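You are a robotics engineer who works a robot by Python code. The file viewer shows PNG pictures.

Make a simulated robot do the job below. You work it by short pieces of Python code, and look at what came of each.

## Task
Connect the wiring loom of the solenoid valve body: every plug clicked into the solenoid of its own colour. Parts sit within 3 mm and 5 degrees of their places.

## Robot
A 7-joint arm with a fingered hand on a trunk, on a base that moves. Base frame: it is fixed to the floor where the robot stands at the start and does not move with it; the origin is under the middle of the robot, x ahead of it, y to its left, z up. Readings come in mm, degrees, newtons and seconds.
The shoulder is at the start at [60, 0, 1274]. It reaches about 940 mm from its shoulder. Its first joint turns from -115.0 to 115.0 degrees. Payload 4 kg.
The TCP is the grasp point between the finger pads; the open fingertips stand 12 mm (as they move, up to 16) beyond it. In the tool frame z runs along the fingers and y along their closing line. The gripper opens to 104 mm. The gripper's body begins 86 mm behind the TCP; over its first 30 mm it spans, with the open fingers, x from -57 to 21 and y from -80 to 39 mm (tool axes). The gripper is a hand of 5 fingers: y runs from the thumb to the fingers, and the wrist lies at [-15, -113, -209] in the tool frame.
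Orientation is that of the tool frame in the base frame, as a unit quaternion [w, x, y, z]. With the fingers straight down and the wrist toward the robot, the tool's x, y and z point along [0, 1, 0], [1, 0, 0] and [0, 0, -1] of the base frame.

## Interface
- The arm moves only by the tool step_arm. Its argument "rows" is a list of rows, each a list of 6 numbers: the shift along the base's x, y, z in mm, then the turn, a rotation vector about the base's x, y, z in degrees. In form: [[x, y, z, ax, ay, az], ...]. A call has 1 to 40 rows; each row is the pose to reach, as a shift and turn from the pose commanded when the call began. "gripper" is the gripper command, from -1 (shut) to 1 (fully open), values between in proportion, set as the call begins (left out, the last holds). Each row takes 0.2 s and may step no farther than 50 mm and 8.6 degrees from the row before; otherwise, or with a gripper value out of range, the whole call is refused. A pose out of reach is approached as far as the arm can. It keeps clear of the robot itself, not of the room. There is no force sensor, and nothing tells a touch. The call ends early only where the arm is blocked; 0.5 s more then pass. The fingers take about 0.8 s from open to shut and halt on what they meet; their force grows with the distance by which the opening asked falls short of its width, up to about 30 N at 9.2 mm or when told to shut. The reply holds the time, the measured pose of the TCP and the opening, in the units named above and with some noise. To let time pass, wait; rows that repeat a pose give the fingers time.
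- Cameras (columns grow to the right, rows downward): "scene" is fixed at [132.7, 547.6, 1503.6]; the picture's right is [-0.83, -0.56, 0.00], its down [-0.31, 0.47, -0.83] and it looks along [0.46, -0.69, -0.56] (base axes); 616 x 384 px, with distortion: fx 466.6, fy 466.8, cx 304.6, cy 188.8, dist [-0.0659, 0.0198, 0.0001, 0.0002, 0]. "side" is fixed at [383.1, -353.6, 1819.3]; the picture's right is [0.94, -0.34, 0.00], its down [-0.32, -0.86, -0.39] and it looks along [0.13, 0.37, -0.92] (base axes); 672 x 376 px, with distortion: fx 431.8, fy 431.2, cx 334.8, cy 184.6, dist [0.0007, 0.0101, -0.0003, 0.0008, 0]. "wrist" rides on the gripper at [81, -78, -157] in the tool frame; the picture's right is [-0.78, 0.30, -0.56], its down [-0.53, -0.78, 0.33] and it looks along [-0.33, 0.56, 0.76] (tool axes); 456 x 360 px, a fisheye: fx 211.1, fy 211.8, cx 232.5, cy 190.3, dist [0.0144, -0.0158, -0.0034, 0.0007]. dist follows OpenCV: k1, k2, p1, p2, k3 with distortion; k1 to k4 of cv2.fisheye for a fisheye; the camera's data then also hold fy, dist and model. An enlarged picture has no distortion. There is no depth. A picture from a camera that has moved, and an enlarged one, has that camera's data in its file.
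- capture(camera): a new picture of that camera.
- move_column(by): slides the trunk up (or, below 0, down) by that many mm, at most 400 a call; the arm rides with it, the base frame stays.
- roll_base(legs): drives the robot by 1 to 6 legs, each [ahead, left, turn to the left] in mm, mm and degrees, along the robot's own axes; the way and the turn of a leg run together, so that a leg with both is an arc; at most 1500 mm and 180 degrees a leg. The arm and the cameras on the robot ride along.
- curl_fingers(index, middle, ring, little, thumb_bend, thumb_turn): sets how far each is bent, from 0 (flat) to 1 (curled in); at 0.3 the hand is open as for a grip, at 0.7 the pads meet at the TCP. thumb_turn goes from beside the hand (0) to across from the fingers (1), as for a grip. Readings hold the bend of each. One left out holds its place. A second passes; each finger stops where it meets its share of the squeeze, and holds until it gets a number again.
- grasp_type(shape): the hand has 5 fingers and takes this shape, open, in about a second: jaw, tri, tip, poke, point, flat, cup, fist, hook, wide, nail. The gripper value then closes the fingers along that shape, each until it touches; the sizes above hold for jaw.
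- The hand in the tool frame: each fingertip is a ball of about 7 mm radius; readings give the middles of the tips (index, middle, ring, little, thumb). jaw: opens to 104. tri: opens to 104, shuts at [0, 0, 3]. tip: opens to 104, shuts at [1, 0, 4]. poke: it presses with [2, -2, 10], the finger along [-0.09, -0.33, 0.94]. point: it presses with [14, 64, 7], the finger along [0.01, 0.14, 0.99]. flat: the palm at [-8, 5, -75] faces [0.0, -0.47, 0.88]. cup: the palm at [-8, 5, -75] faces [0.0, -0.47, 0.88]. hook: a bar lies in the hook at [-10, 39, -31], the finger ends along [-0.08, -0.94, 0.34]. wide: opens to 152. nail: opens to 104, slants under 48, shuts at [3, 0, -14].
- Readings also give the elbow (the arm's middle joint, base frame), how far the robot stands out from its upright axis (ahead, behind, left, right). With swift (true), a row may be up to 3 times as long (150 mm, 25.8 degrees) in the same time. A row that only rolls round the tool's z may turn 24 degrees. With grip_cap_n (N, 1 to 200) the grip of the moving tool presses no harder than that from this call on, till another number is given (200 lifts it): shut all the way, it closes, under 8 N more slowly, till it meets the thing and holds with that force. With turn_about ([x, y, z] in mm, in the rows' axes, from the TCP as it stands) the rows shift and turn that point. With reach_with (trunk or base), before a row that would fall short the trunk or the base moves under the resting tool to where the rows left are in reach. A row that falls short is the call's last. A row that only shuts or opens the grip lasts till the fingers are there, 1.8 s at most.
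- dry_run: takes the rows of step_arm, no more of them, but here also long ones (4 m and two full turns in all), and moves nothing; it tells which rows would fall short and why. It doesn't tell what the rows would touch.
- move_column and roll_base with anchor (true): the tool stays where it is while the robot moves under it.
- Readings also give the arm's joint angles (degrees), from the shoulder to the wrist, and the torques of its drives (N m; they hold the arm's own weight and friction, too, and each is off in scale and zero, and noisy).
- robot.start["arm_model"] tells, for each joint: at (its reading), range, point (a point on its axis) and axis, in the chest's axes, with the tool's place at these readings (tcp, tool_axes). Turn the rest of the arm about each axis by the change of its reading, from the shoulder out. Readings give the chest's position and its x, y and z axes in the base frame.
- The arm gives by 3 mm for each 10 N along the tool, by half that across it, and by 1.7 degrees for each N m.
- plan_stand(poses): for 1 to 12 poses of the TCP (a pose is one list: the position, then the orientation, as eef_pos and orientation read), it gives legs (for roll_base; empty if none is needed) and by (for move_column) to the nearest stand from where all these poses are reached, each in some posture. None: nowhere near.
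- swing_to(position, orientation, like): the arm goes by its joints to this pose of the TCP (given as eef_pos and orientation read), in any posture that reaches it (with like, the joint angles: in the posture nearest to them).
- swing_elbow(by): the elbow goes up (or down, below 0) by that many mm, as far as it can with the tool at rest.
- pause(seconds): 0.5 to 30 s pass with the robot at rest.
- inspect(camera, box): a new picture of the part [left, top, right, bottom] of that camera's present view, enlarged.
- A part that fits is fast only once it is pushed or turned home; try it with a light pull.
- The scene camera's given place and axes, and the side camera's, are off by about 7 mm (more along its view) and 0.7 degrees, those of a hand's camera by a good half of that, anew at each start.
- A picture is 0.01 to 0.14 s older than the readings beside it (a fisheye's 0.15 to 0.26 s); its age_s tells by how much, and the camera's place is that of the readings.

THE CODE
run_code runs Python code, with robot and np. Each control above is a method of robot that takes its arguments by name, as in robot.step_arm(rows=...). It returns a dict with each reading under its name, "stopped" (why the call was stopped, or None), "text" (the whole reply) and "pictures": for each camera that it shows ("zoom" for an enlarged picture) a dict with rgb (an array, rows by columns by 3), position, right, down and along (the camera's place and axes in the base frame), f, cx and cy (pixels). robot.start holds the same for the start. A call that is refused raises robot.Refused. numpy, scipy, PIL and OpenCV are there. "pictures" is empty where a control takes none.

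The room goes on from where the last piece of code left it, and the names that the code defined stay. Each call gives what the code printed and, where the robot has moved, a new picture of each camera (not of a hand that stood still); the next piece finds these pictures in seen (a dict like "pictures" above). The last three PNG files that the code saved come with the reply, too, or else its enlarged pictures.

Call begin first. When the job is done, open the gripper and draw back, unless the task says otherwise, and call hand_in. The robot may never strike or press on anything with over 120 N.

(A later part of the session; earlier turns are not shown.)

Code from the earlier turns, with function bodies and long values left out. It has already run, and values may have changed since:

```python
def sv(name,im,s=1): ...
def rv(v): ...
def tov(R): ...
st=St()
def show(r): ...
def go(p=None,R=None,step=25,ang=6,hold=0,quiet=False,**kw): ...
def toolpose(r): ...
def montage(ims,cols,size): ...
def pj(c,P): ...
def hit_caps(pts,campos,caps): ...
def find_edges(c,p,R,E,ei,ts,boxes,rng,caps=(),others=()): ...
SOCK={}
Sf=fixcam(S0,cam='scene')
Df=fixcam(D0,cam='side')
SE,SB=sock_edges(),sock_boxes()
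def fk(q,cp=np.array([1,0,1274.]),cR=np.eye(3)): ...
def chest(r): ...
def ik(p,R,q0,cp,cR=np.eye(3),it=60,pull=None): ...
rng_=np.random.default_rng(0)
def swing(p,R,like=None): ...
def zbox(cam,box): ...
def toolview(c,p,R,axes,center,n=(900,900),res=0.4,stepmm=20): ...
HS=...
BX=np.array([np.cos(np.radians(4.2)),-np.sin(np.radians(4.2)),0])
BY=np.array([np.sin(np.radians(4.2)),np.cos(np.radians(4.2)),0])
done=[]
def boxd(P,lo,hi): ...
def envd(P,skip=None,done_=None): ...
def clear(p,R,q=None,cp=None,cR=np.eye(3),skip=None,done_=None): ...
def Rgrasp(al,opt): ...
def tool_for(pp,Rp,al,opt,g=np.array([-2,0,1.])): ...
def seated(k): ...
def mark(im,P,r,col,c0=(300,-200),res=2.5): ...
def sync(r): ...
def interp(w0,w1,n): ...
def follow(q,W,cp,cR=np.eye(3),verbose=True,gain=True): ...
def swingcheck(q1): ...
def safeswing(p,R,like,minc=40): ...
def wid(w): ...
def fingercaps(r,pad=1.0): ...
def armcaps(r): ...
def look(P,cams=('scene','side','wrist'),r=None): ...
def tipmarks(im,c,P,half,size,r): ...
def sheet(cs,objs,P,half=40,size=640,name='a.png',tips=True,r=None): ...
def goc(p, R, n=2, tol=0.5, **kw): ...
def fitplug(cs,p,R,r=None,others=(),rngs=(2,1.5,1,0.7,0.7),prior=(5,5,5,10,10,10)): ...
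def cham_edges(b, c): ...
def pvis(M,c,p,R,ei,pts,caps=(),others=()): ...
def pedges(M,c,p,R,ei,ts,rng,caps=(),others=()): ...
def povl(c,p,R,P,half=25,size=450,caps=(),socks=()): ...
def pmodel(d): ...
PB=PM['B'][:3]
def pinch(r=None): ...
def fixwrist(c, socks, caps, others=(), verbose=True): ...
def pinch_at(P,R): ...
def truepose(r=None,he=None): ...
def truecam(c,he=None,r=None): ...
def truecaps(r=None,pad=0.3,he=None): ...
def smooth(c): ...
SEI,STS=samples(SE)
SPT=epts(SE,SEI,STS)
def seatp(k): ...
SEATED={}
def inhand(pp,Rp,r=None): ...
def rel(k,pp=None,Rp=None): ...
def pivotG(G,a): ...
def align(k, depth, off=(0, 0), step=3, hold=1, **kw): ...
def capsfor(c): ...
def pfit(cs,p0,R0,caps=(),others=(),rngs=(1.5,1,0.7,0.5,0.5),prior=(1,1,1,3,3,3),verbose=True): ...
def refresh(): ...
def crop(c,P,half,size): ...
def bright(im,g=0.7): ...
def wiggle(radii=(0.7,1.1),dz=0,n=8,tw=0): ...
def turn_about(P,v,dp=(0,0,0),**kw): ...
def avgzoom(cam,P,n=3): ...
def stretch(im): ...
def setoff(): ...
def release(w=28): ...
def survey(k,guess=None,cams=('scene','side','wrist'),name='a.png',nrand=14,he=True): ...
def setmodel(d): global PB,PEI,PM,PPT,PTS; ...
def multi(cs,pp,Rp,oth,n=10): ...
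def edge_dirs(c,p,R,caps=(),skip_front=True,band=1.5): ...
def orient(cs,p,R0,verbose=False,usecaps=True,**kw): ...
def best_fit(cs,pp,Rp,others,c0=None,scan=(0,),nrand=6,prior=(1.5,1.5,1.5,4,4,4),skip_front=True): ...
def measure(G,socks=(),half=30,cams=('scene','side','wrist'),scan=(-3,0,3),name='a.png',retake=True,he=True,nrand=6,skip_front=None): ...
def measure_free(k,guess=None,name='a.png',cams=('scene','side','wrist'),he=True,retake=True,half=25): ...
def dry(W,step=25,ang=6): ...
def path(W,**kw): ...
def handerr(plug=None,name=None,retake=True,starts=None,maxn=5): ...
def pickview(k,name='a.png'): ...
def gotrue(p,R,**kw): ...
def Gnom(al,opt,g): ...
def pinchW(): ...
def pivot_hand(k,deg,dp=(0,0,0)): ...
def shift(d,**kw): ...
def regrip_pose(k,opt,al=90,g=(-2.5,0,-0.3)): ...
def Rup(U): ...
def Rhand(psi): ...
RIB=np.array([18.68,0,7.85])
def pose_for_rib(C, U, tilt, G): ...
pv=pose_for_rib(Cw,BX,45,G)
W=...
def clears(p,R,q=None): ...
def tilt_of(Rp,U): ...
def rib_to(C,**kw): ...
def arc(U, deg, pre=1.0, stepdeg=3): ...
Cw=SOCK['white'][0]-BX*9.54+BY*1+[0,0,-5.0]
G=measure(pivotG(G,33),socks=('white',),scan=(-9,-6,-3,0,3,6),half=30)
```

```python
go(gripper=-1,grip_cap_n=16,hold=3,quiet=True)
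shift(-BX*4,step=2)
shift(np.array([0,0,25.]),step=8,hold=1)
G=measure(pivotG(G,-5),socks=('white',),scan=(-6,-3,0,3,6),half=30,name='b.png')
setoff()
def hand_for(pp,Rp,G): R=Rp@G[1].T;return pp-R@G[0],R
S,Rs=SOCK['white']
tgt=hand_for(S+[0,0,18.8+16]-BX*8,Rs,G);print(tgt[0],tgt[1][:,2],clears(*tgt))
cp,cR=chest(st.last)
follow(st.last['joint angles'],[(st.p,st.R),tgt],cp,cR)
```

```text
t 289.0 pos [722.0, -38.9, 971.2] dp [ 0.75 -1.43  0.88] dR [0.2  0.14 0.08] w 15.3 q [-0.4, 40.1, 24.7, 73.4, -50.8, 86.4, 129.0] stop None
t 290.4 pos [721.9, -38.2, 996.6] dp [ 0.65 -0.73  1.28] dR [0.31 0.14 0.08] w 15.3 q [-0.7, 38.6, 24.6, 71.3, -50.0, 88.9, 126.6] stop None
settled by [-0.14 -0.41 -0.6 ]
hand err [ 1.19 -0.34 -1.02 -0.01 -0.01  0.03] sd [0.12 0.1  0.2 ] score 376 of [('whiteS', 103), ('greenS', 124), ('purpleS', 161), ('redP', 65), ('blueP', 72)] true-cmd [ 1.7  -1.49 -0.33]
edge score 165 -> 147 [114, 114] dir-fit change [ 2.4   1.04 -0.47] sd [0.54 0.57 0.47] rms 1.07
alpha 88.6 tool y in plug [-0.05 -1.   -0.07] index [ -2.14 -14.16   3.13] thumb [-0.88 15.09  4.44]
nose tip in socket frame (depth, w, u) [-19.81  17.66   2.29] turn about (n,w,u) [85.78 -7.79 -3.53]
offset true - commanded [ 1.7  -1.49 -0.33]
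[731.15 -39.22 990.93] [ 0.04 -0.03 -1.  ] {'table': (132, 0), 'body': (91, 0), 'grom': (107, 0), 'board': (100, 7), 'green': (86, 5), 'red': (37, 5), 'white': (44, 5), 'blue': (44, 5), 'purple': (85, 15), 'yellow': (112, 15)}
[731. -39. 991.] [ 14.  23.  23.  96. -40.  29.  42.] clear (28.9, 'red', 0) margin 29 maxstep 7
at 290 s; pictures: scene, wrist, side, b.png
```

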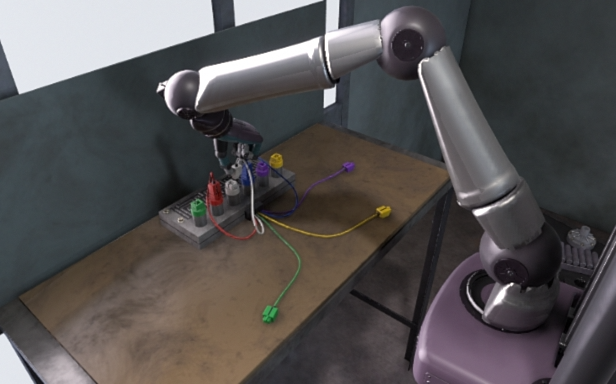

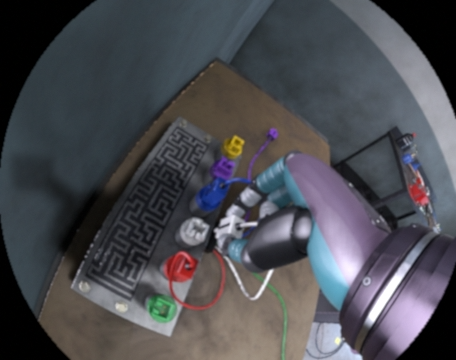

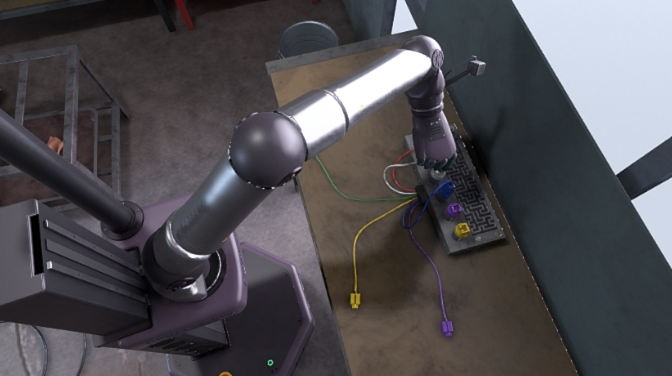

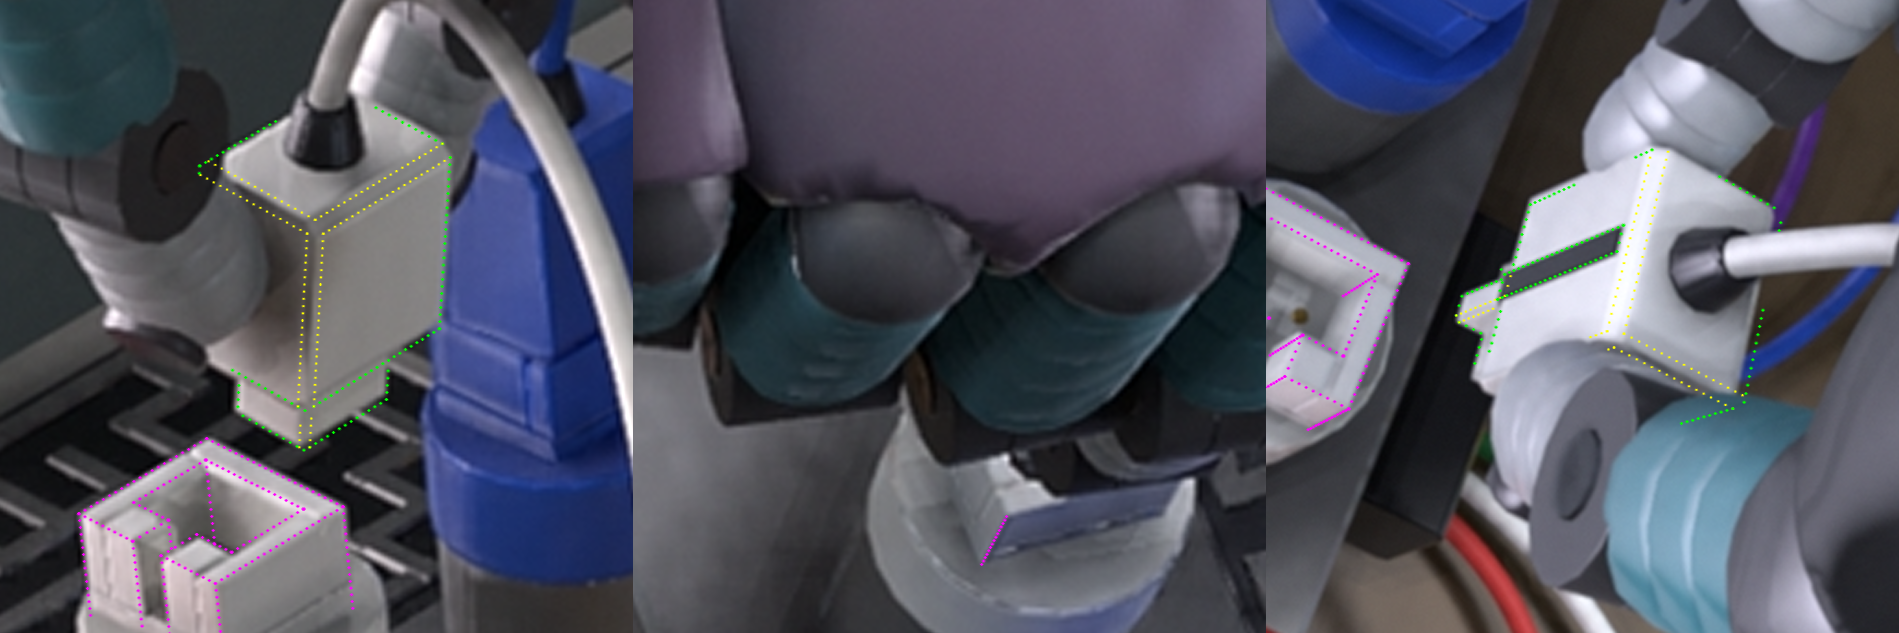

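```python
p,R=tgt
gotrue(np.array([p[0]-3,p[1],st.p[2]]),R,step=10,ang=5,hold=1)
shift(np.array([8,0,-8.]),step=5,hold=2)
G=measure(G,socks=('white',),scan=(-6,-3,0,3,6),half=30)
```

```text
t 294.6 pos [727.2, -39.3, 995.7] dp [ 0.76 -1.56  0.05] dR [-0.14  0.22  0.01] w 15.3 q [28.9, 25.7, 43.5, 96.4, -53.2, 34.4, 50.7] stop None
t 295.9 pos [734.5, -39.5, 986.7] dp [ 0.06 -1.76 -0.95] dR [-0.07  0.14  0.17] w 15.3 q [27.4, 27.4, 42.2, 95.5, -54.8, 33.9, 51.9] stop None
settled by [0.3  0.31 0.86]
hand err [ 0.75 -1.23 -0.03  0.02  0.02 -0.01] sd [0.19 0.13 0.38] score 235 of [('greenS', 144), ('redP', 82), ('whiteS', 73)] true-cmd [ 1.11 -2.69 -0.12]
edge score 222 -> 215 [151, 26, 122] dir-fit change [ 0.97  0.7  -0.42] sd [0.76 0.76 0.79] rms 0.88
alpha 88.8 tool y in plug [-0.05 -1.   -0.07] index [ -2.6  -14.15   3.23] thumb [-1.38 15.1   4.55]
nose tip in socket frame (depth, w, u) [-12.13   3.48  -1.06] turn about (n,w,u) [-0.    0.23 -0.08]
at 296 s; pictures: scene, wrist, side, a.png
```

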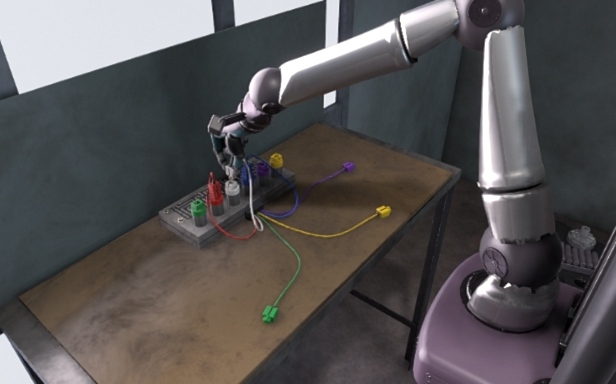

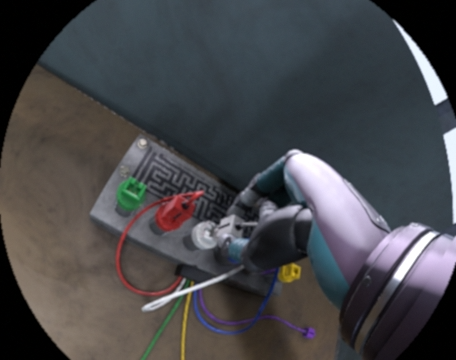

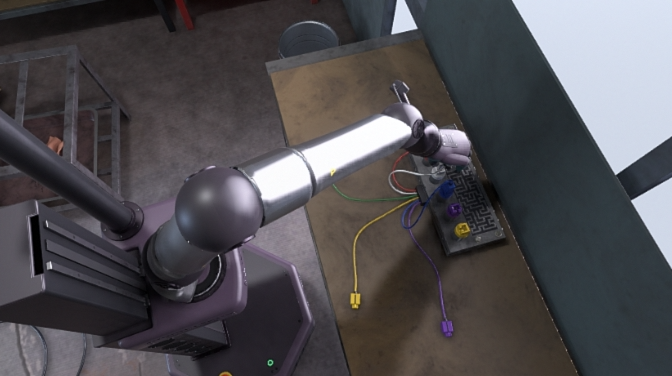

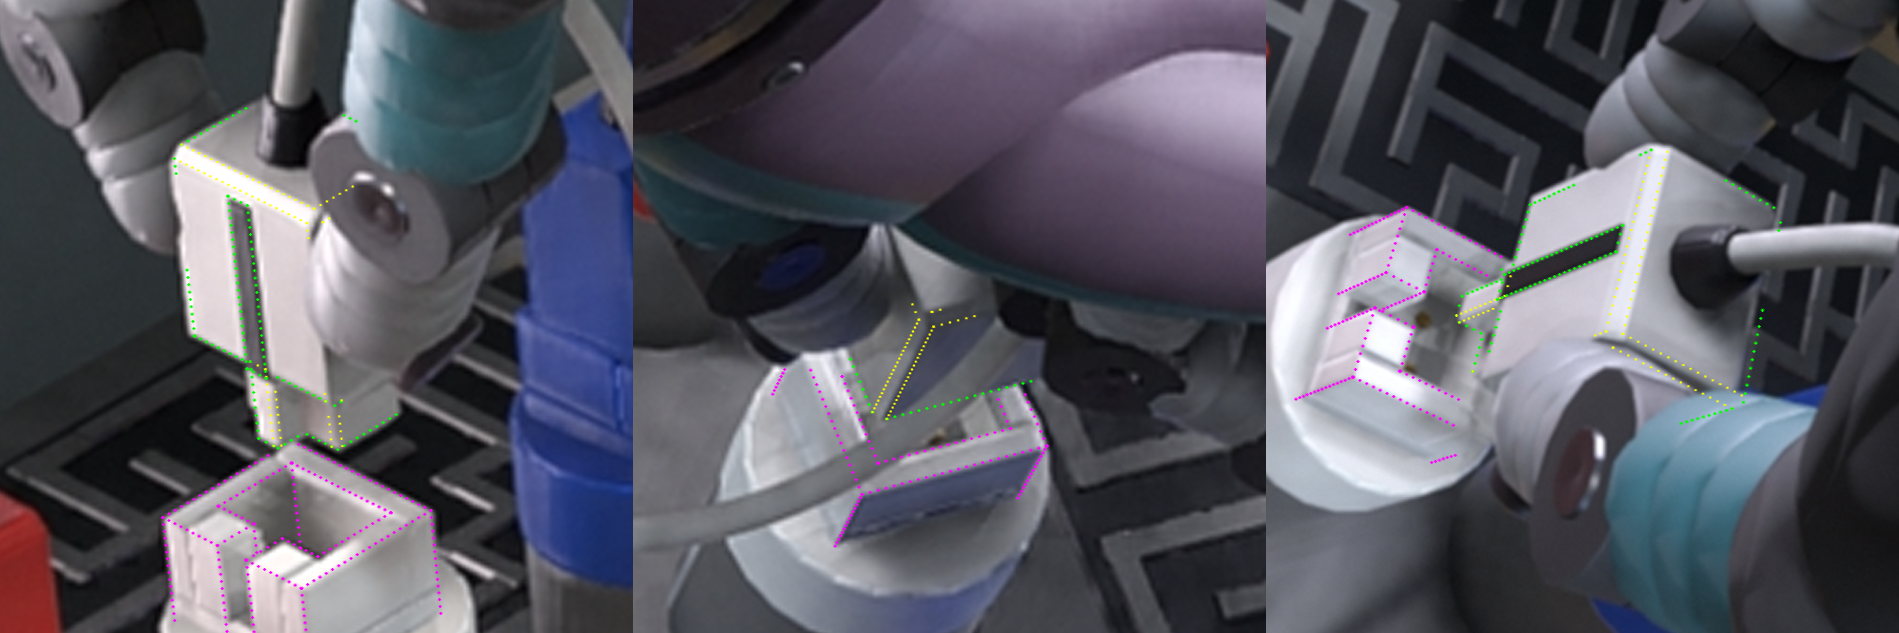

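```python
k='white';setoff()
align(k,-3.5,hold=2)
G=measure(G,socks=(k,),half=24,name='b.png');setoff()
align(k,-2,hold=2)
G=measure(G,socks=(k,),half=24);setoff()
```

```text
offset true - commanded [ 1.11 -2.69 -0.12]
move [ 3.57  0.71 -8.61] [ 0.23  0.06 -0.  ]
t 297.3 pos [737.7, -39.3, 977.9] dp [-0.31 -2.27 -1.14] dR [-0.3   0.08  0.17] w 15.3 q [26.2, 28.5, 40.9, 95.4, -56.2, 33.2, 53.2] stop None
settled by [ 0.87 -0.63  0.61]
hand err [ 0.64  0.09  0.09  0.02  0.01 -0.05] sd [0.18 0.11 0.36] score 228 of [('greenS', 150), ('redP', 79), ('whiteS', 64)] true-cmd [ 1.19 -2.81 -0.44]
edge score 213 -> 200 [141, 24, 128] dir-fit change [ 3.51 -0.16  0.49] sd [0.87 0.91 0.95] rms 0.57
alpha 88.6 tool y in plug [-0.05 -1.   -0.07] index [ -2.5  -14.15   3.18] thumb [-1.05 15.09  4.43]
nose tip in socket frame (depth, w, u) [-3.39  0.02 -0.01] turn about (n,w,u) [ 0.02 -0.08  0.31]
offset true - commanded [ 1.19 -2.81 -0.44]
move [-0.11  0.05 -1.41] [-0.1  -0.31  0.02]
t 298.0 pos [737.9, -39.4, 977.4] dp [-0.01 -2.42 -0.23] dR [-0.2   0.38  0.15] w 15.3 q [26.1, 28.5, 40.8, 95.4, -56.3, 33.1, 53.3] stop None
settled by [1.25 0.11 0.32]
hand err [ 0.39 -0.64  0.58  0.    0.   -0.01] sd [0.26 0.12 0.52] score 184 of [('greenS', 150), ('redP', 78)] true-cmd [ 1.64 -2.95  0.67]
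edge score 223 -> 196 [126, 28, 115] dir-fit change [ 3.85 -1.52  2.05] sd [0.92 0.97 1.01] rms 0.63
alpha 88.6 tool y in plug [-0.05 -1.   -0.06] index [ -3.68 -13.48   3.91] thumb [-2.2  15.76  5.08]
nose tip in socket frame (depth, w, u) [-1.92 -0.94 -0.77] turn about (n,w,u) [ 0.28 -0.08  0.39]
offset true - commanded [ 1.64 -2.95  0.67]
at 298 s; pictures: scene, wrist, side, b.png, a.png
```

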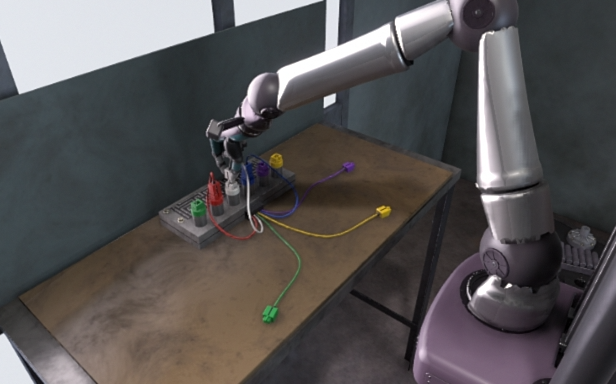

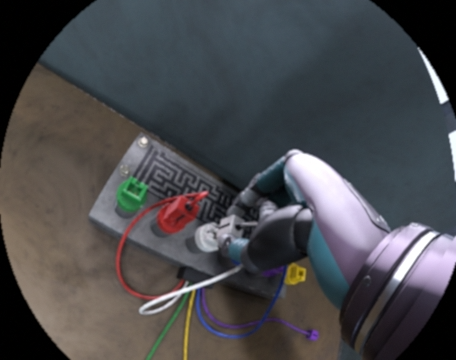

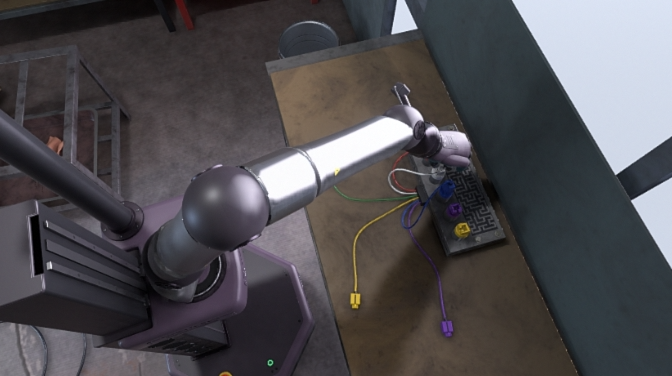

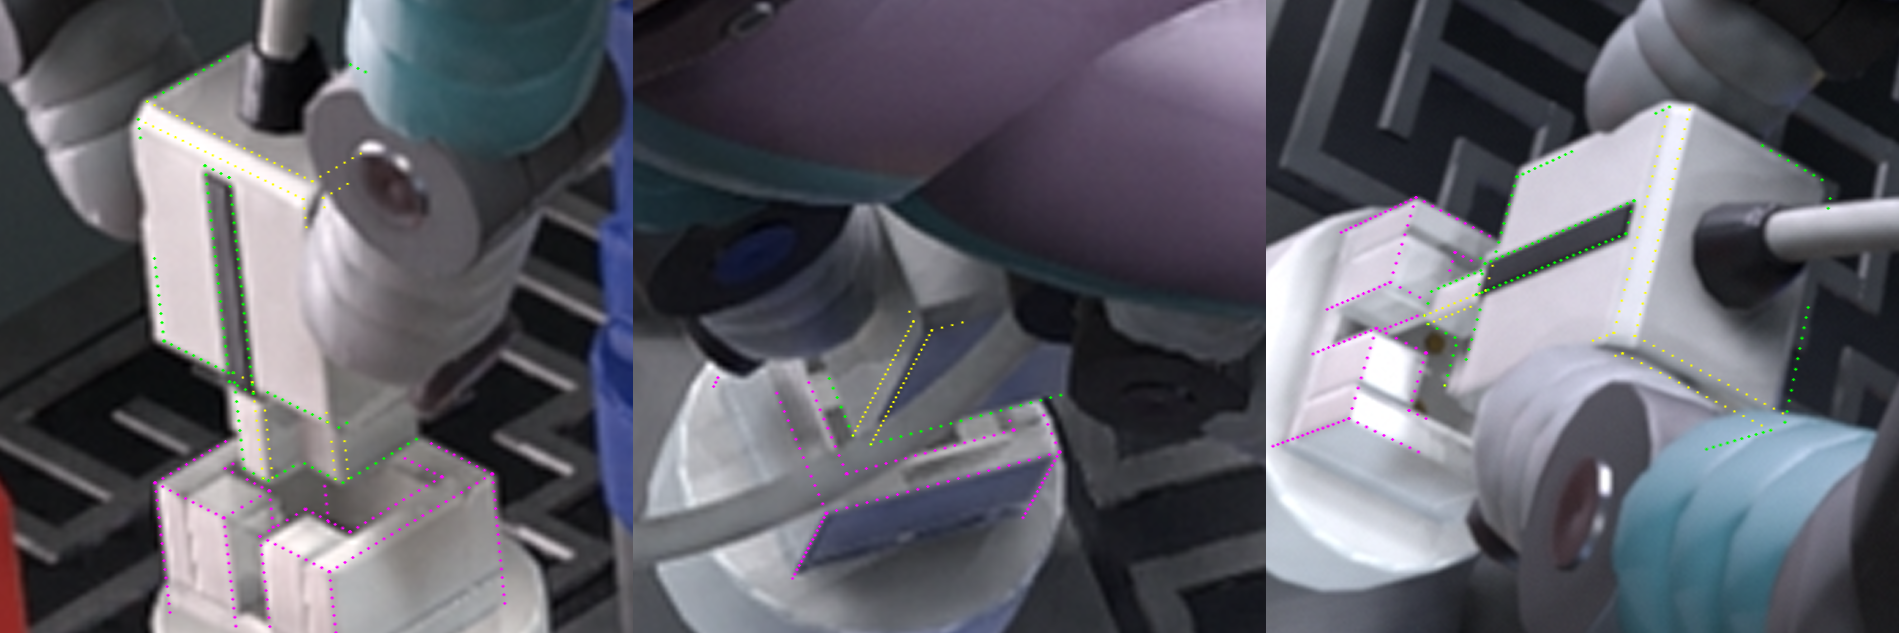

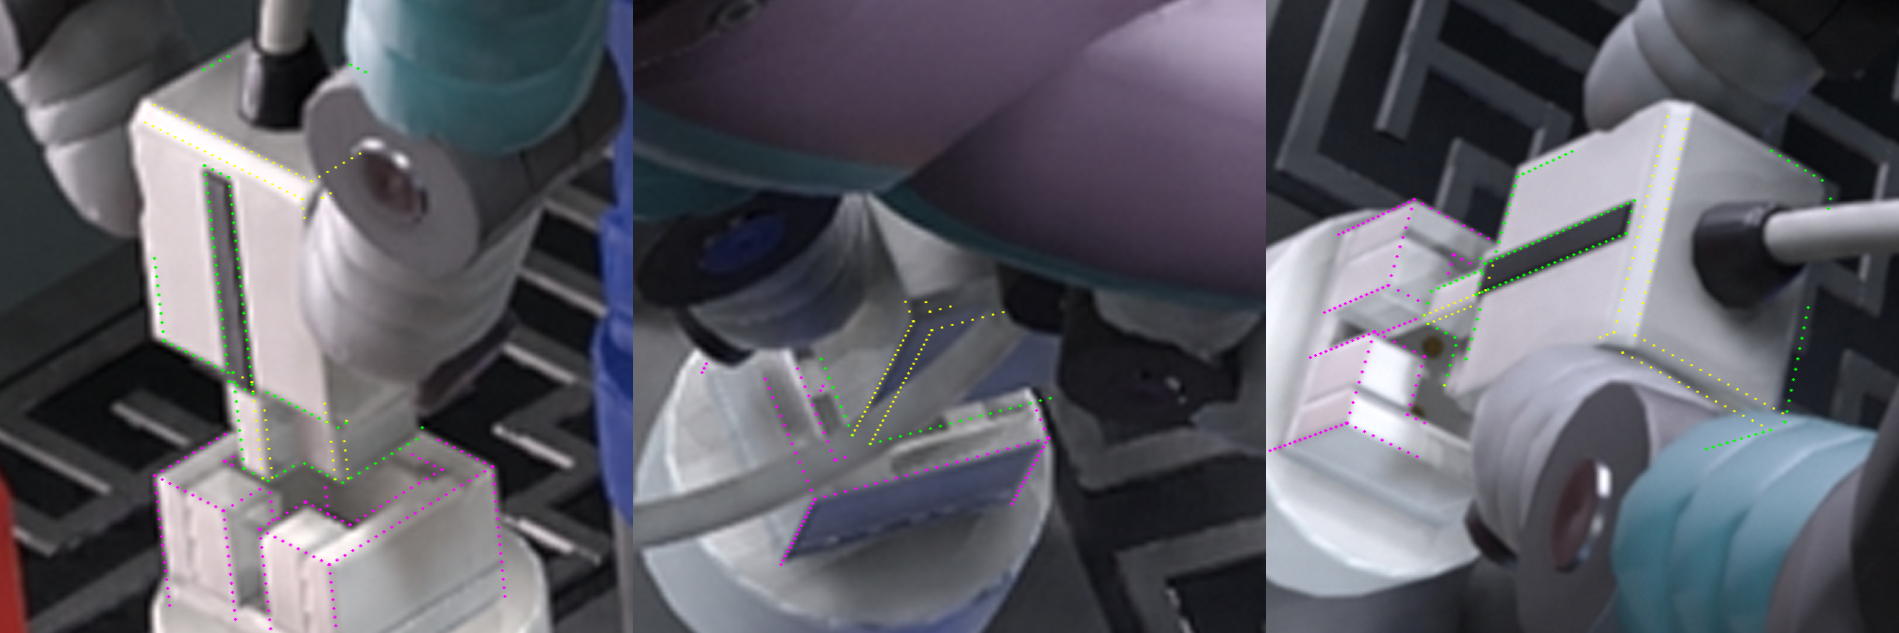

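```python
S,Rs=SOCK[k]
st.off=np.array([1.2,-2.8,-0.3])
refresh();pp,Rp=S+Rs@[-2.2-18.8,0,0],Rs
st.cs=[smooth(avgzoom('scene',pp+[0,0,-8],3)),smooth(avgzoom('side',pp+[0,0,-8],3))]+[smooth(c) for c in look(pp+[0,0,-8],('wrist',))]
b=np.r_[st.p+st.off-toolpose(st.last)[0],0,0,0];st.he=b.copy()
handerr((pp,Rp),starts=[b])
p,R=truepose();G=(R.T@(pp-p),R.T@Rp)
G=measure(G,socks=(k,),half=24,retake=False,he=False,scan=(0,),nrand=8)
cs=[truecam(c) for c in st.cs]
R_,sd,rms=orient(cs,*st.plug,verbose=True,skip_front=False);print(tov(Rs.T@R_),sd,rms)
```

```text
hand err [ 0.37 -0.62  0.83 -0.01  0.02  0.02] sd [0.26 0.12 0.52] score 184 of [('greenS', 155), ('redP', 81)] true-cmd [ 1.62 -2.93  0.92]
edge score 224 -> 190 [139, 24, 134] dir-fit change [ 3.88 -1.68  1.86] sd [1.08 1.03 1.06] rms 0.62
alpha 88.5 tool y in plug [-0.05 -1.   -0.07] index [ -2.92 -14.06   3.2 ] thumb [-1.46 15.18  4.6 ]
nose tip in socket frame (depth, w, u) [-2.93 -0.39 -0.14] turn about (n,w,u) [-0.2  -0.14  0.35]
scene w [-10.   0.   7.] w 0.28 r -0.46
scene w [10.  0.  7.] w 0.26 r 1.16
scene n [1. 0. 8.] w 0.54 r 0.04
side n [ 0. 10. -7.] w 0.17 r 0.06
side w [10.  0. -7.] w 0.17 r -0.36
wrist w [-10.   0.  -7.] w 0.22 r -0.01
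wrist w [-10.   0.   7.] w 0.47 r -0.07
wrist w [10.  0.  7.] w 0.32 r 1.57
wrist u [-10.  10.   0.] w 0.02 r 5.09
wrist n [1. 0. 8.] w 0.48 r -0.06
[ 0.24 -0.25  0.41] [0.84 1.   1.03] 0.579650278264258
at 298 s; pictures: a.png
```

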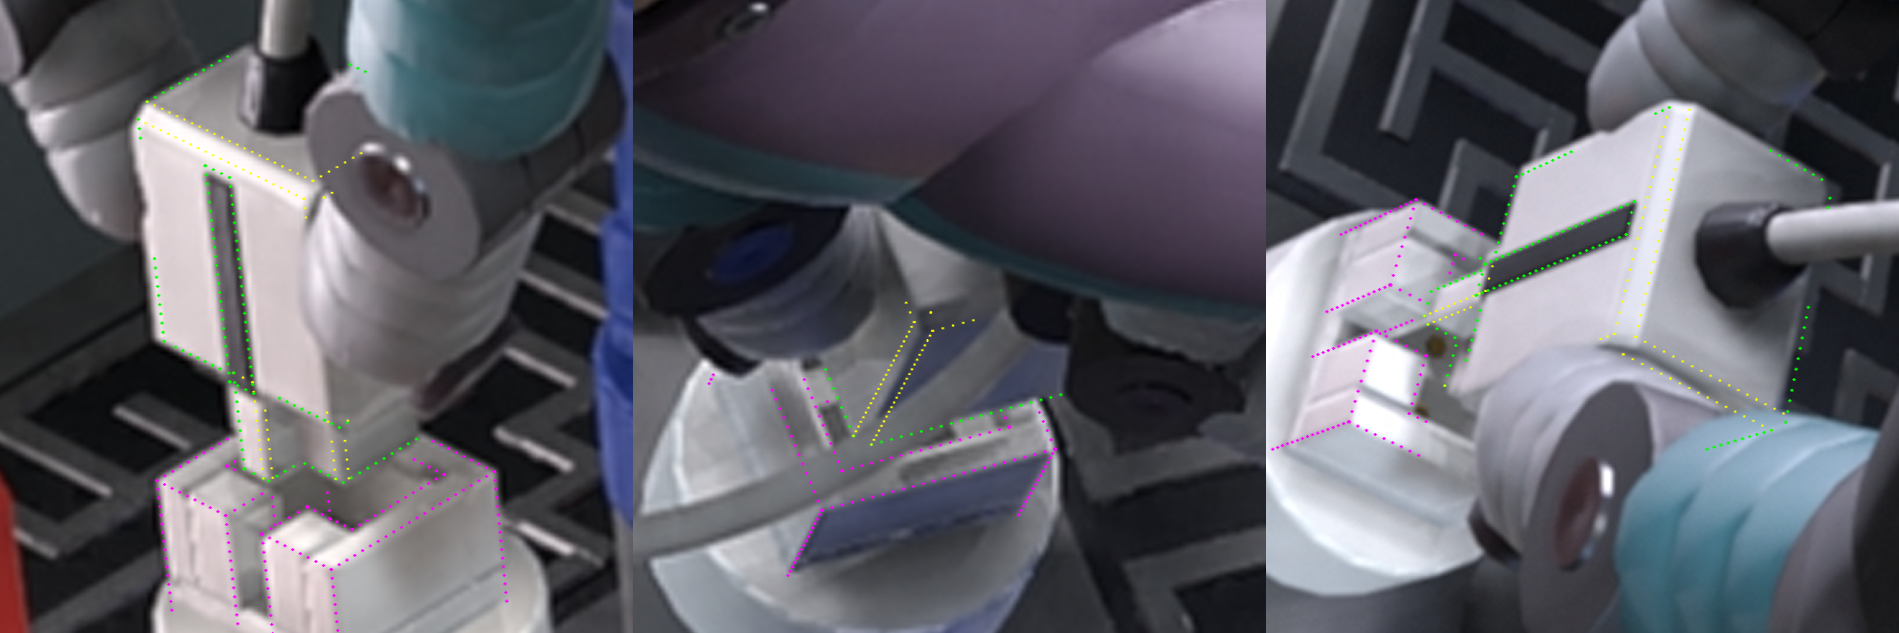

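```python
setoff()
st.plug=(st.plug[0],rv([0,0,1.0])@st.plug[1])
align(k,-1.5,off=(-0.1,-0.15),hold=2)
shift(np.array([0,0,-3.5]),step=1.2,hold=1)
wiggle((0.5,0.4),dz=-6.5,tw=0.9)
z0=st.p[2]
pp,Rp=S+Rs@[3-18.8,0,0],Rs
st.off=np.array([1.4,-2.9,5.0]);st.he=np.r_[st.p+st.off-toolpose(st.last)[0],0,0,0]
G=measure(G,socks=(k,),half=24,scan=(-4,0,4))
```

```text
offset true - commanded [ 1.62 -2.93  0.92]
move [-0.37  0.11 -1.44] [-0.16 -0.34 -1.2 ]
t 298.9 pos [737.0, -38.8, 976.3] dp [-0.54 -1.93  0.11] dR [-0.22  0.07  0.29] w 15.2 q [24.9, 28.0, 39.4, 96.2, -57.9, 32.5, 56.3] stop None
t 300.3 pos [737.9, -39.0, 974.3] dp [ 0.36 -2.13  1.61] dR [-0.22  0.07  0.29] w 13.4 q [24.6, 28.2, 39.0, 96.3, -58.3, 32.3, 56.7] stop None
t 304.3 pos [737.7, -38.4, 971.7] dp [ 0.16 -1.53  5.51] dR [ 0.01 -0.19  0.05] w 12.7 q [24.5, 28.5, 39.0, 96.6, -59.7, 32.0, 58.2] stop None
settled by [ 0.53 -1.23  1.13]
hand err [ 0.37  0.01  0.62 -0.01  0.02  0.  ] sd [0.26 0.11 0.49] score 180 of [('greenS', 151), ('redP', 84)] true-cmd [ 1.06 -2.75  7.26]
edge score 136 -> 147 [100, 20, 98] dir-fit change [-4.58 -0.79  2.31] sd [3.18 3.18 2.51] rms 0.37
alpha 92.4 tool y in plug [-0.09 -0.96 -0.27] index [ -3.15 -13.15   5.99] thumb [-1.28 15.37  3.58]
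nose tip in socket frame (depth, w, u) [ 1.56  0.21 -0.25] turn about (n,w,u) [-10.05   4.56   2.05]
at 304 s; pictures: scene, wrist, side, a.png
```

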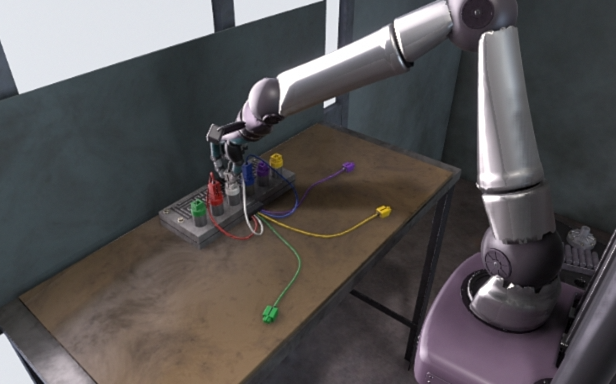

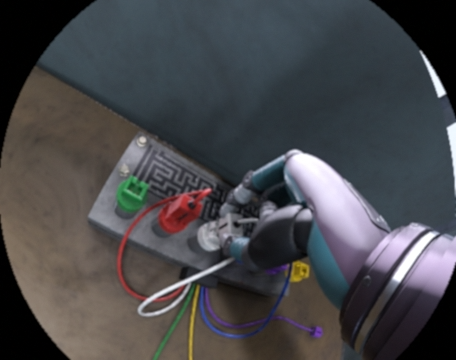

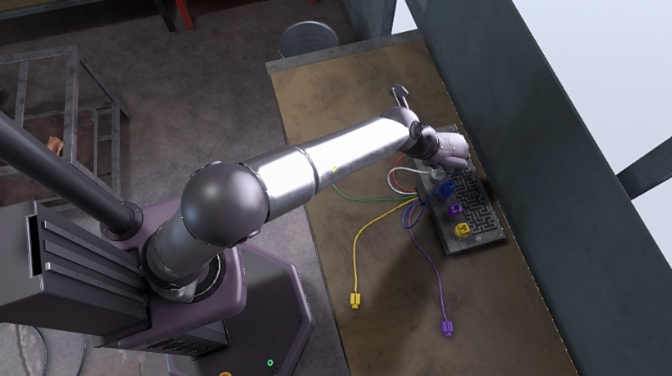

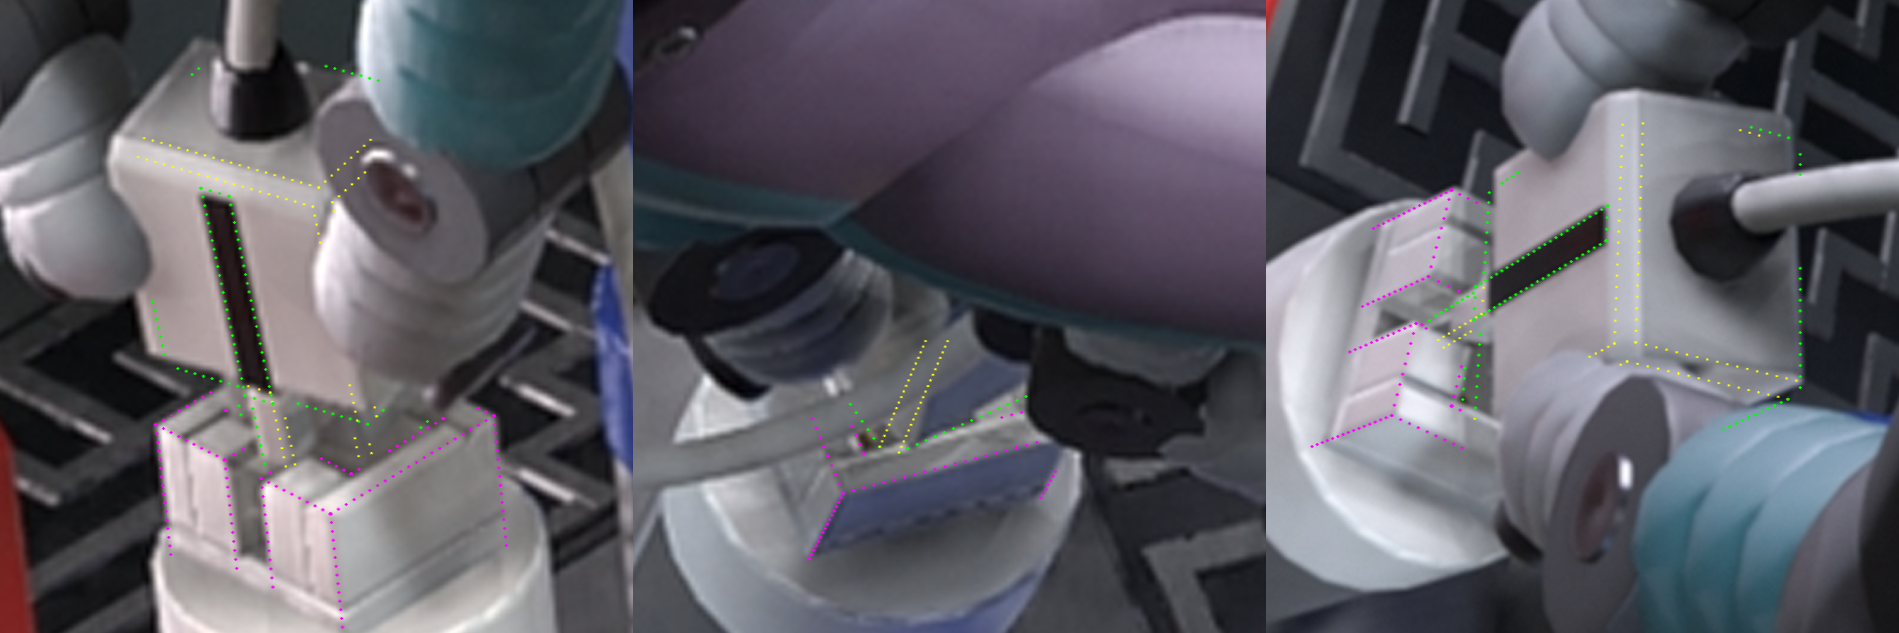

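```python
def widefit(pp,Rp,k,tw=(-25,-20,-15,-10),tl=(0,5,10),name='a.png',half=24):
    cs=[truecam(c) for c in st.cs];others=[(*SOCK[k],SB)] if k else [];res=[]
    for a in tw:
        for b in tl:
            R0=Rp@rv([a,0,0])@rv([0,b,0]);res.append(pfit(cs,pp,R0,(),others,(2.5,1.5,1,0.6),(2,2,2,5,5,5)))
    for i in range(10):
        b=max(res,key=lambda o:o[2]);res.append(pfit(cs,b[0]+rng_.normal(size=3)*0.7,rv(rng_.normal(size=3)*2)@b[1],(),others,(1,0.7,0.5),(1.5,1.5,1.5,4,4,4)))
    b=max(res,key=lambda o:o[2]);print('score',b[2],b[4]);st.plug=(b[0],b[1]);G=inhand(b[0],b[1]);n=1900//len(cs)
    if k: rel(k)
    sv(name,montage([povl(c,b[0],b[1],b[0]+b[1]@[8,0,0],half,n,capsfor(c),(k,) if k else ()) for c in cs],len(cs),n));return G
G=widefit(st.plug[0],Rs,k)
print(st.last['fingertips'],st.last['bend'])
```

```text
score 190.9729003308304 [121, 16, 108]
alpha 97.1 tool y in plug [ 0.02 -0.92 -0.38] index [ -0.86 -13.46   3.48] thumb [-1.18 15.2   4.63]
nose tip in socket frame (depth, w, u) [-0.2  -1.83 -0.57] turn about (n,w,u) [-17.28   9.23  -2.61]
[[7.8, 13.5, 4.3], [-9.3, -3.4, -58.7], [-24.5, -3.9, -65.5], [-36.3, -6.1, -69.7], [-2.1, -13.4, 3.2]] [0.65, 1.0, 1.0, 1.0, 0.66, 1.0]
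at 304 s; pictures: a.png
```

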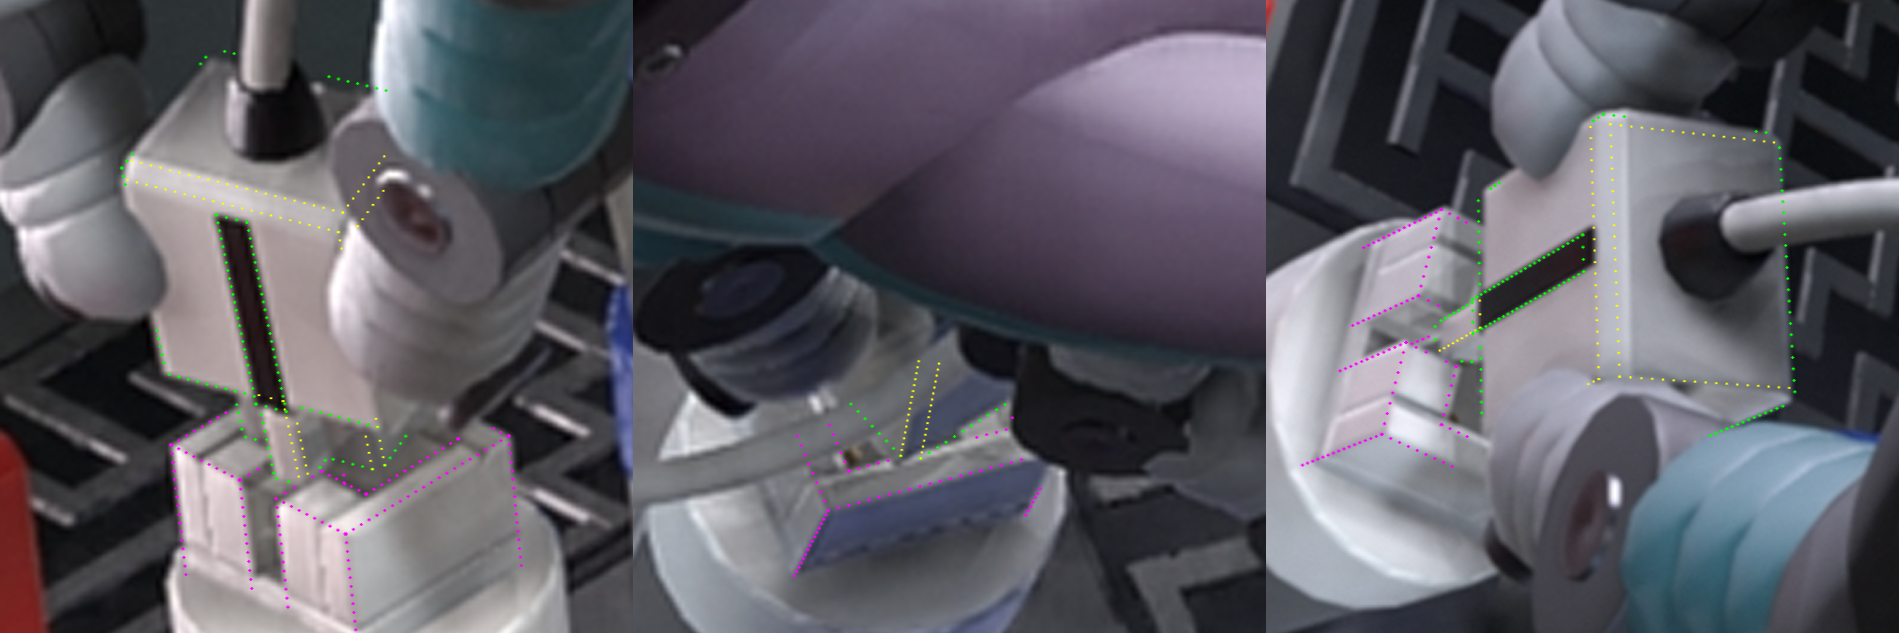

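```python
for i in range(4):
    r=go(st.p+[0,0,3],step=1.5,hold=1,quiet=True);print(r['eef_pos'],r['fingertips'][0],r['fingertips'][4],r['grip_width'])
st.off=np.array([1.4,-2.9,0.3]);st.he=np.r_[st.p+st.off-toolpose(st.last)[0],0,0,0]
refresh();pp=S+[0,0,22];st.cs=[smooth(c) for c in look(pp+[0,0,-8])];handerr((pp,Rs))
p,R=truepose();pp=p+R@pinch()+Rs@[2,0,-3.8]
G=widefit(pp,Rs,k,tw=(-20,-14,-8,-2),tl=(0,5,10))
```

```text
[737.7, -38.4, 972.1] [7.8, 13.5, 4.3] [-2.1, -13.4, 3.2] 12.6
[737.9, -38.9, 974.5] [8.6, 13.3, 3.8] [-2.1, -13.4, 3.2] 12.6
[738.2, -38.9, 974.9] [0.2, 15.5, 4.5] [-2.3, -14.0, 2.4] 10.0
[737.6, -39.1, 979.0] [0.7, 15.4, 5.3] [-1.6, -13.7, 2.7] 9.7
settled by [ 0.56  0.4  -0.8 ]
hand err [ 0.63 -1.42  0.07 -0.01  0.01  0.  ] sd [0.27 0.12 0.51] score 178 of [('greenS', 148), ('redP', 83)] true-cmd [ 1.25 -3.25  0.08]
score 227.33800173680098 [145, 36, 140]
alpha 94.5 tool y in plug [ 0.01 -0.99 -0.12] index [ -0.8  -14.37   2.63] thumb [-3.53 14.78  3.76]
nose tip in socket frame (depth, w, u) [-3.29 -0.77 -3.23] turn about (n,w,u) [-2.01  6.08 -3.44]
at 308 s; pictures: scene, wrist, side, a.png
```

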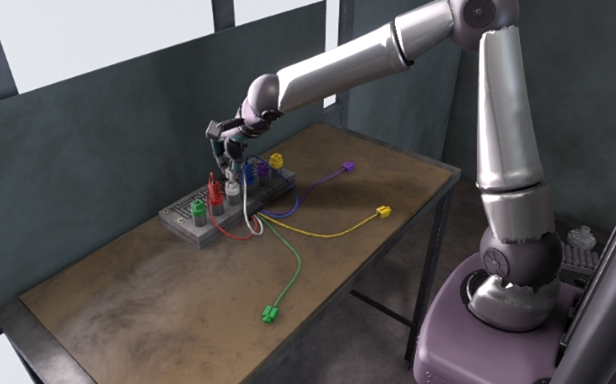

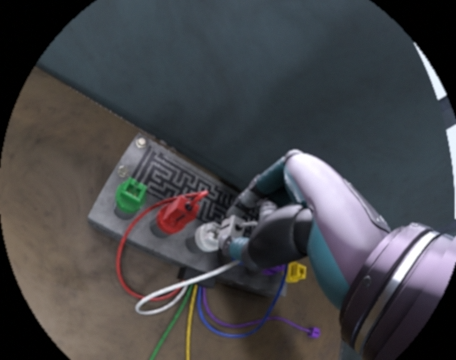

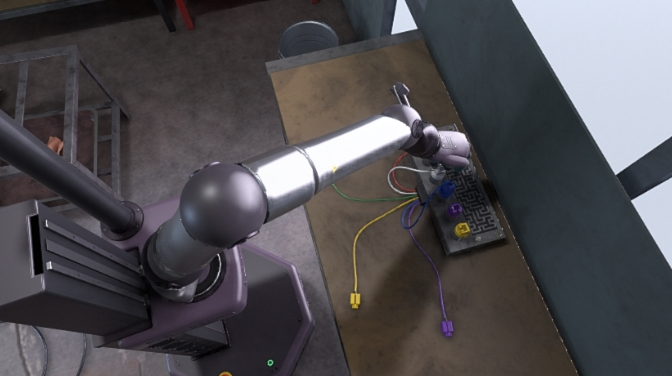

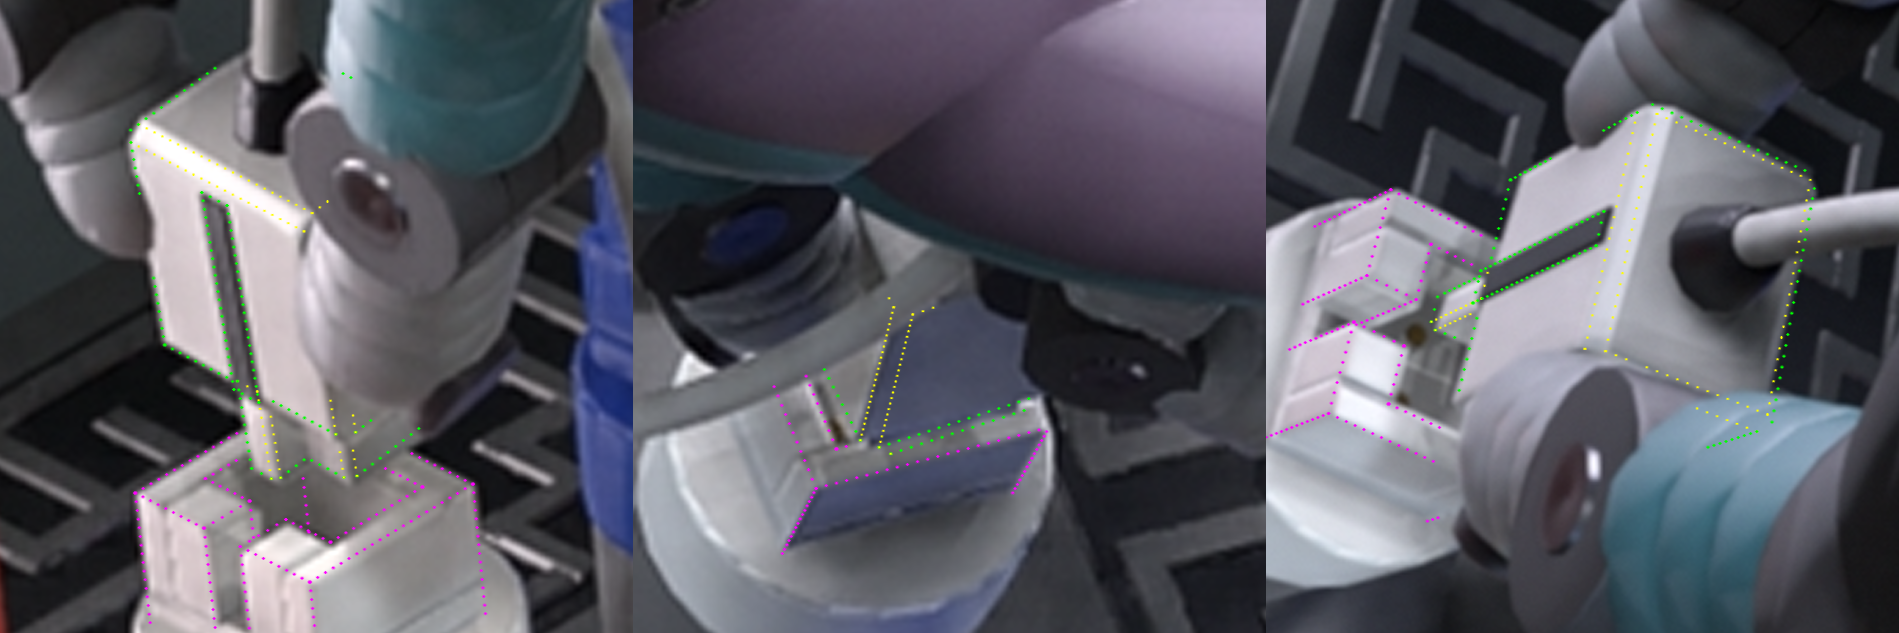

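```python
def camshift(c,k,plug,prior=0.6):
    # shift a camera sideways so that socket k fits its picture
    x=np.zeros(2);Rc=np.array([c['right'],c['down']]);caps=capsfor(c);n=0
    def sh(x): o=dict(c);o['position']=np.array(c['position'])+x@Rc;return o
    for rng in (0.9,0.6,0.45):
        m=find_edges(sh(x),*SOCK[k],SE,SEI,STS,SB,rng,caps,[(*plug,PB)])
        if not m: return c,x,0
        P=SOCK[k][0]+SPT[m['idx']]@SOCK[k][1].T
        f=lambda x:((pj(sh(x),P)-m['tgt'])*m['nv']).sum(1)/m['sc']
        for it in range(3):
            rr=f(x);J=np.array([(f(x+np.eye(2)[i]*1e-3)-rr)/1e-3 for i in range(2)]).T
            w=m['w']/(1+(rr/(0.4*rng))**2)/0.25**2/6;H=J.T@(J*w[:,None])+np.eye(2)/prior**2;x=x-np.linalg.solve(H,J.T@(w*rr)+x/prior**2)
        n=m['w'].sum()
    return sh(x),x,n
def relmeasure(k,guess=None,retake=True,name='a.png',half=15,navg=3,nrand=8,he=True):
    pp,Rp=guess or st.plug;S,Rs=SOCK[k]
    if retake:
        refresh();P=S+[0,0,8];cs=[]
        for cam,C in (('scene',Sf),('side',Df)):
            if not hit_caps(np.array([P]),C['position'],armcaps(st.last))[0]: cs.append(avgzoom(cam,P,navg))
        st.cs=[smooth(c) for c in cs+look(P,('wrist',))]
        if he: handerr((pp,Rp))
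    cs=[]
    for c in st.cs:
        c2,x,n=camshift(truecam(c),k,(pp,Rp));print(c['cam'],'shift',x,'n %.0f'%n);cs.append(c2)
    others=[(*SOCK[k],SB)]+[(*SEATED[j],PB[:1]) for j in done if j!=k]
    res=[pfit(cs,pp,Rp,(),others,(1.5,1,0.6,0.45),(1.5,1.5,1.5,3,3,3))]
    for i in range(nrand):
        b=max(res,key=lambda o:o[2]);res.append(pfit(cs,b[0]+rng_.normal(size=3)*0.6,rv(rng_.normal(size=3)*1.5)@b[1],(),others,(0.9,0.6,0.45),(1.5,1.5,1.5,3,3,3)))
    b=max(res,key=lambda o:o[2]);print('edge fit %.0f'%b[2],b[4]);rel(k,b[0],b[1])
    R,sd,rms=orient(cs,b[0],b[1],skip_front=bool(np.linalg.norm(b[0]-seated(k)[0])<6));print('dir fit',tov(Rs.T@R),'sd',sd)
    wgt=0.5 if sd.max()<1.3 else 0;Rm=rv(tov(R@b[1].T)*wgt)@b[1]
    b=max([pfit(cs,b[0]+(rng_.normal(size=3)*0.3 if i else 0),Rm,(),others,(0.8,0.6,0.45),(1.5,1.5,1.5,.3,.3,.3)) for i in range(3)],key=lambda o:o[2])
    st.plug=(b[0],b[1]);print('mixed %.0f'%b[2]);rel(k);G=inhand(*st.plug);n=1900//max(2,len(cs));P=S+[0,0,4]
    top=montage([povl(c,*st.plug,P,half,n,capsfor(c),(k,)) for c in cs],len(cs),n);bot=montage([stretch(crop(c,P,half,n)) for c in cs],len(cs),n)
    sv(name,np.vstack([top,bot]));st.rcs=cs;return G
setoff()
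G=measure(G,socks=(k,),half=24,retake=False,he=False,scan=(0,),name='b.png')
align(k,-2,hold=2)
G=relmeasure(k)
```

```text
offset true - commanded [ 1.25 -3.25  0.08]
edge score 226 -> 206 [144, 35, 128] dir-fit change [ 3.04 -0.61  1.42] sd [0.62 0.77 0.79] rms 0.52
alpha 93.7 tool y in plug [-0.02 -1.   -0.06] index [ -1.63 -14.05   3.92] thumb [-3.37 15.2   3.34]
nose tip in socket frame (depth, w, u) [-2.88 -0.25 -3.41] turn about (n,w,u) [ 1.46  5.13 -1.68]
move [ 0.44  1.09 -0.37] [5.24 1.31 1.46]
t 309.0 pos [738.1, -36.7, 978.1] dp [ 0.12 -0.92  0.29] dR [-0.27  0.05  0.19] w 9.7 q [30.8, 29.7, 44.5, 95.3, -51.1, 31.2, 49.1] stop None
settled by [ 1.34 -1.32  0.16]
hand err [-0.1  -0.91 -0.04 -0.03  0.02  0.05] sd [0.27 0.11 0.54] score 180 of [('greenS', 154), ('redP', 84)] true-cmd [ 1.37 -3.15  0.4 ]
scene shift [-0.03 -0.03] n 99
side shift [0.02 0.01] n 66
wrist shift [-0.13  0.14] n 47
edge fit 221 [162, 11, 135]
nose tip in socket frame (depth, w, u) [-3.13 -0.13  0.22] turn about (n,w,u) [-2.74  1.61 -1.72]
dir fit [-0.3   0.85 -0.91] sd [1.22 1.88 2.08]
mixed 220
nose tip in socket frame (depth, w, u) [-3.11 -0.19  0.17] turn about (n,w,u) [-2.75  1.61 -1.72]
alpha 95.0 tool y in plug [ 0.01 -0.99 -0.11] index [ -0.51 -14.72   2.66] thumb [-3.11 14.47  3.32]
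at 309 s; pictures: scene, wrist, side, b.png, a.png
```

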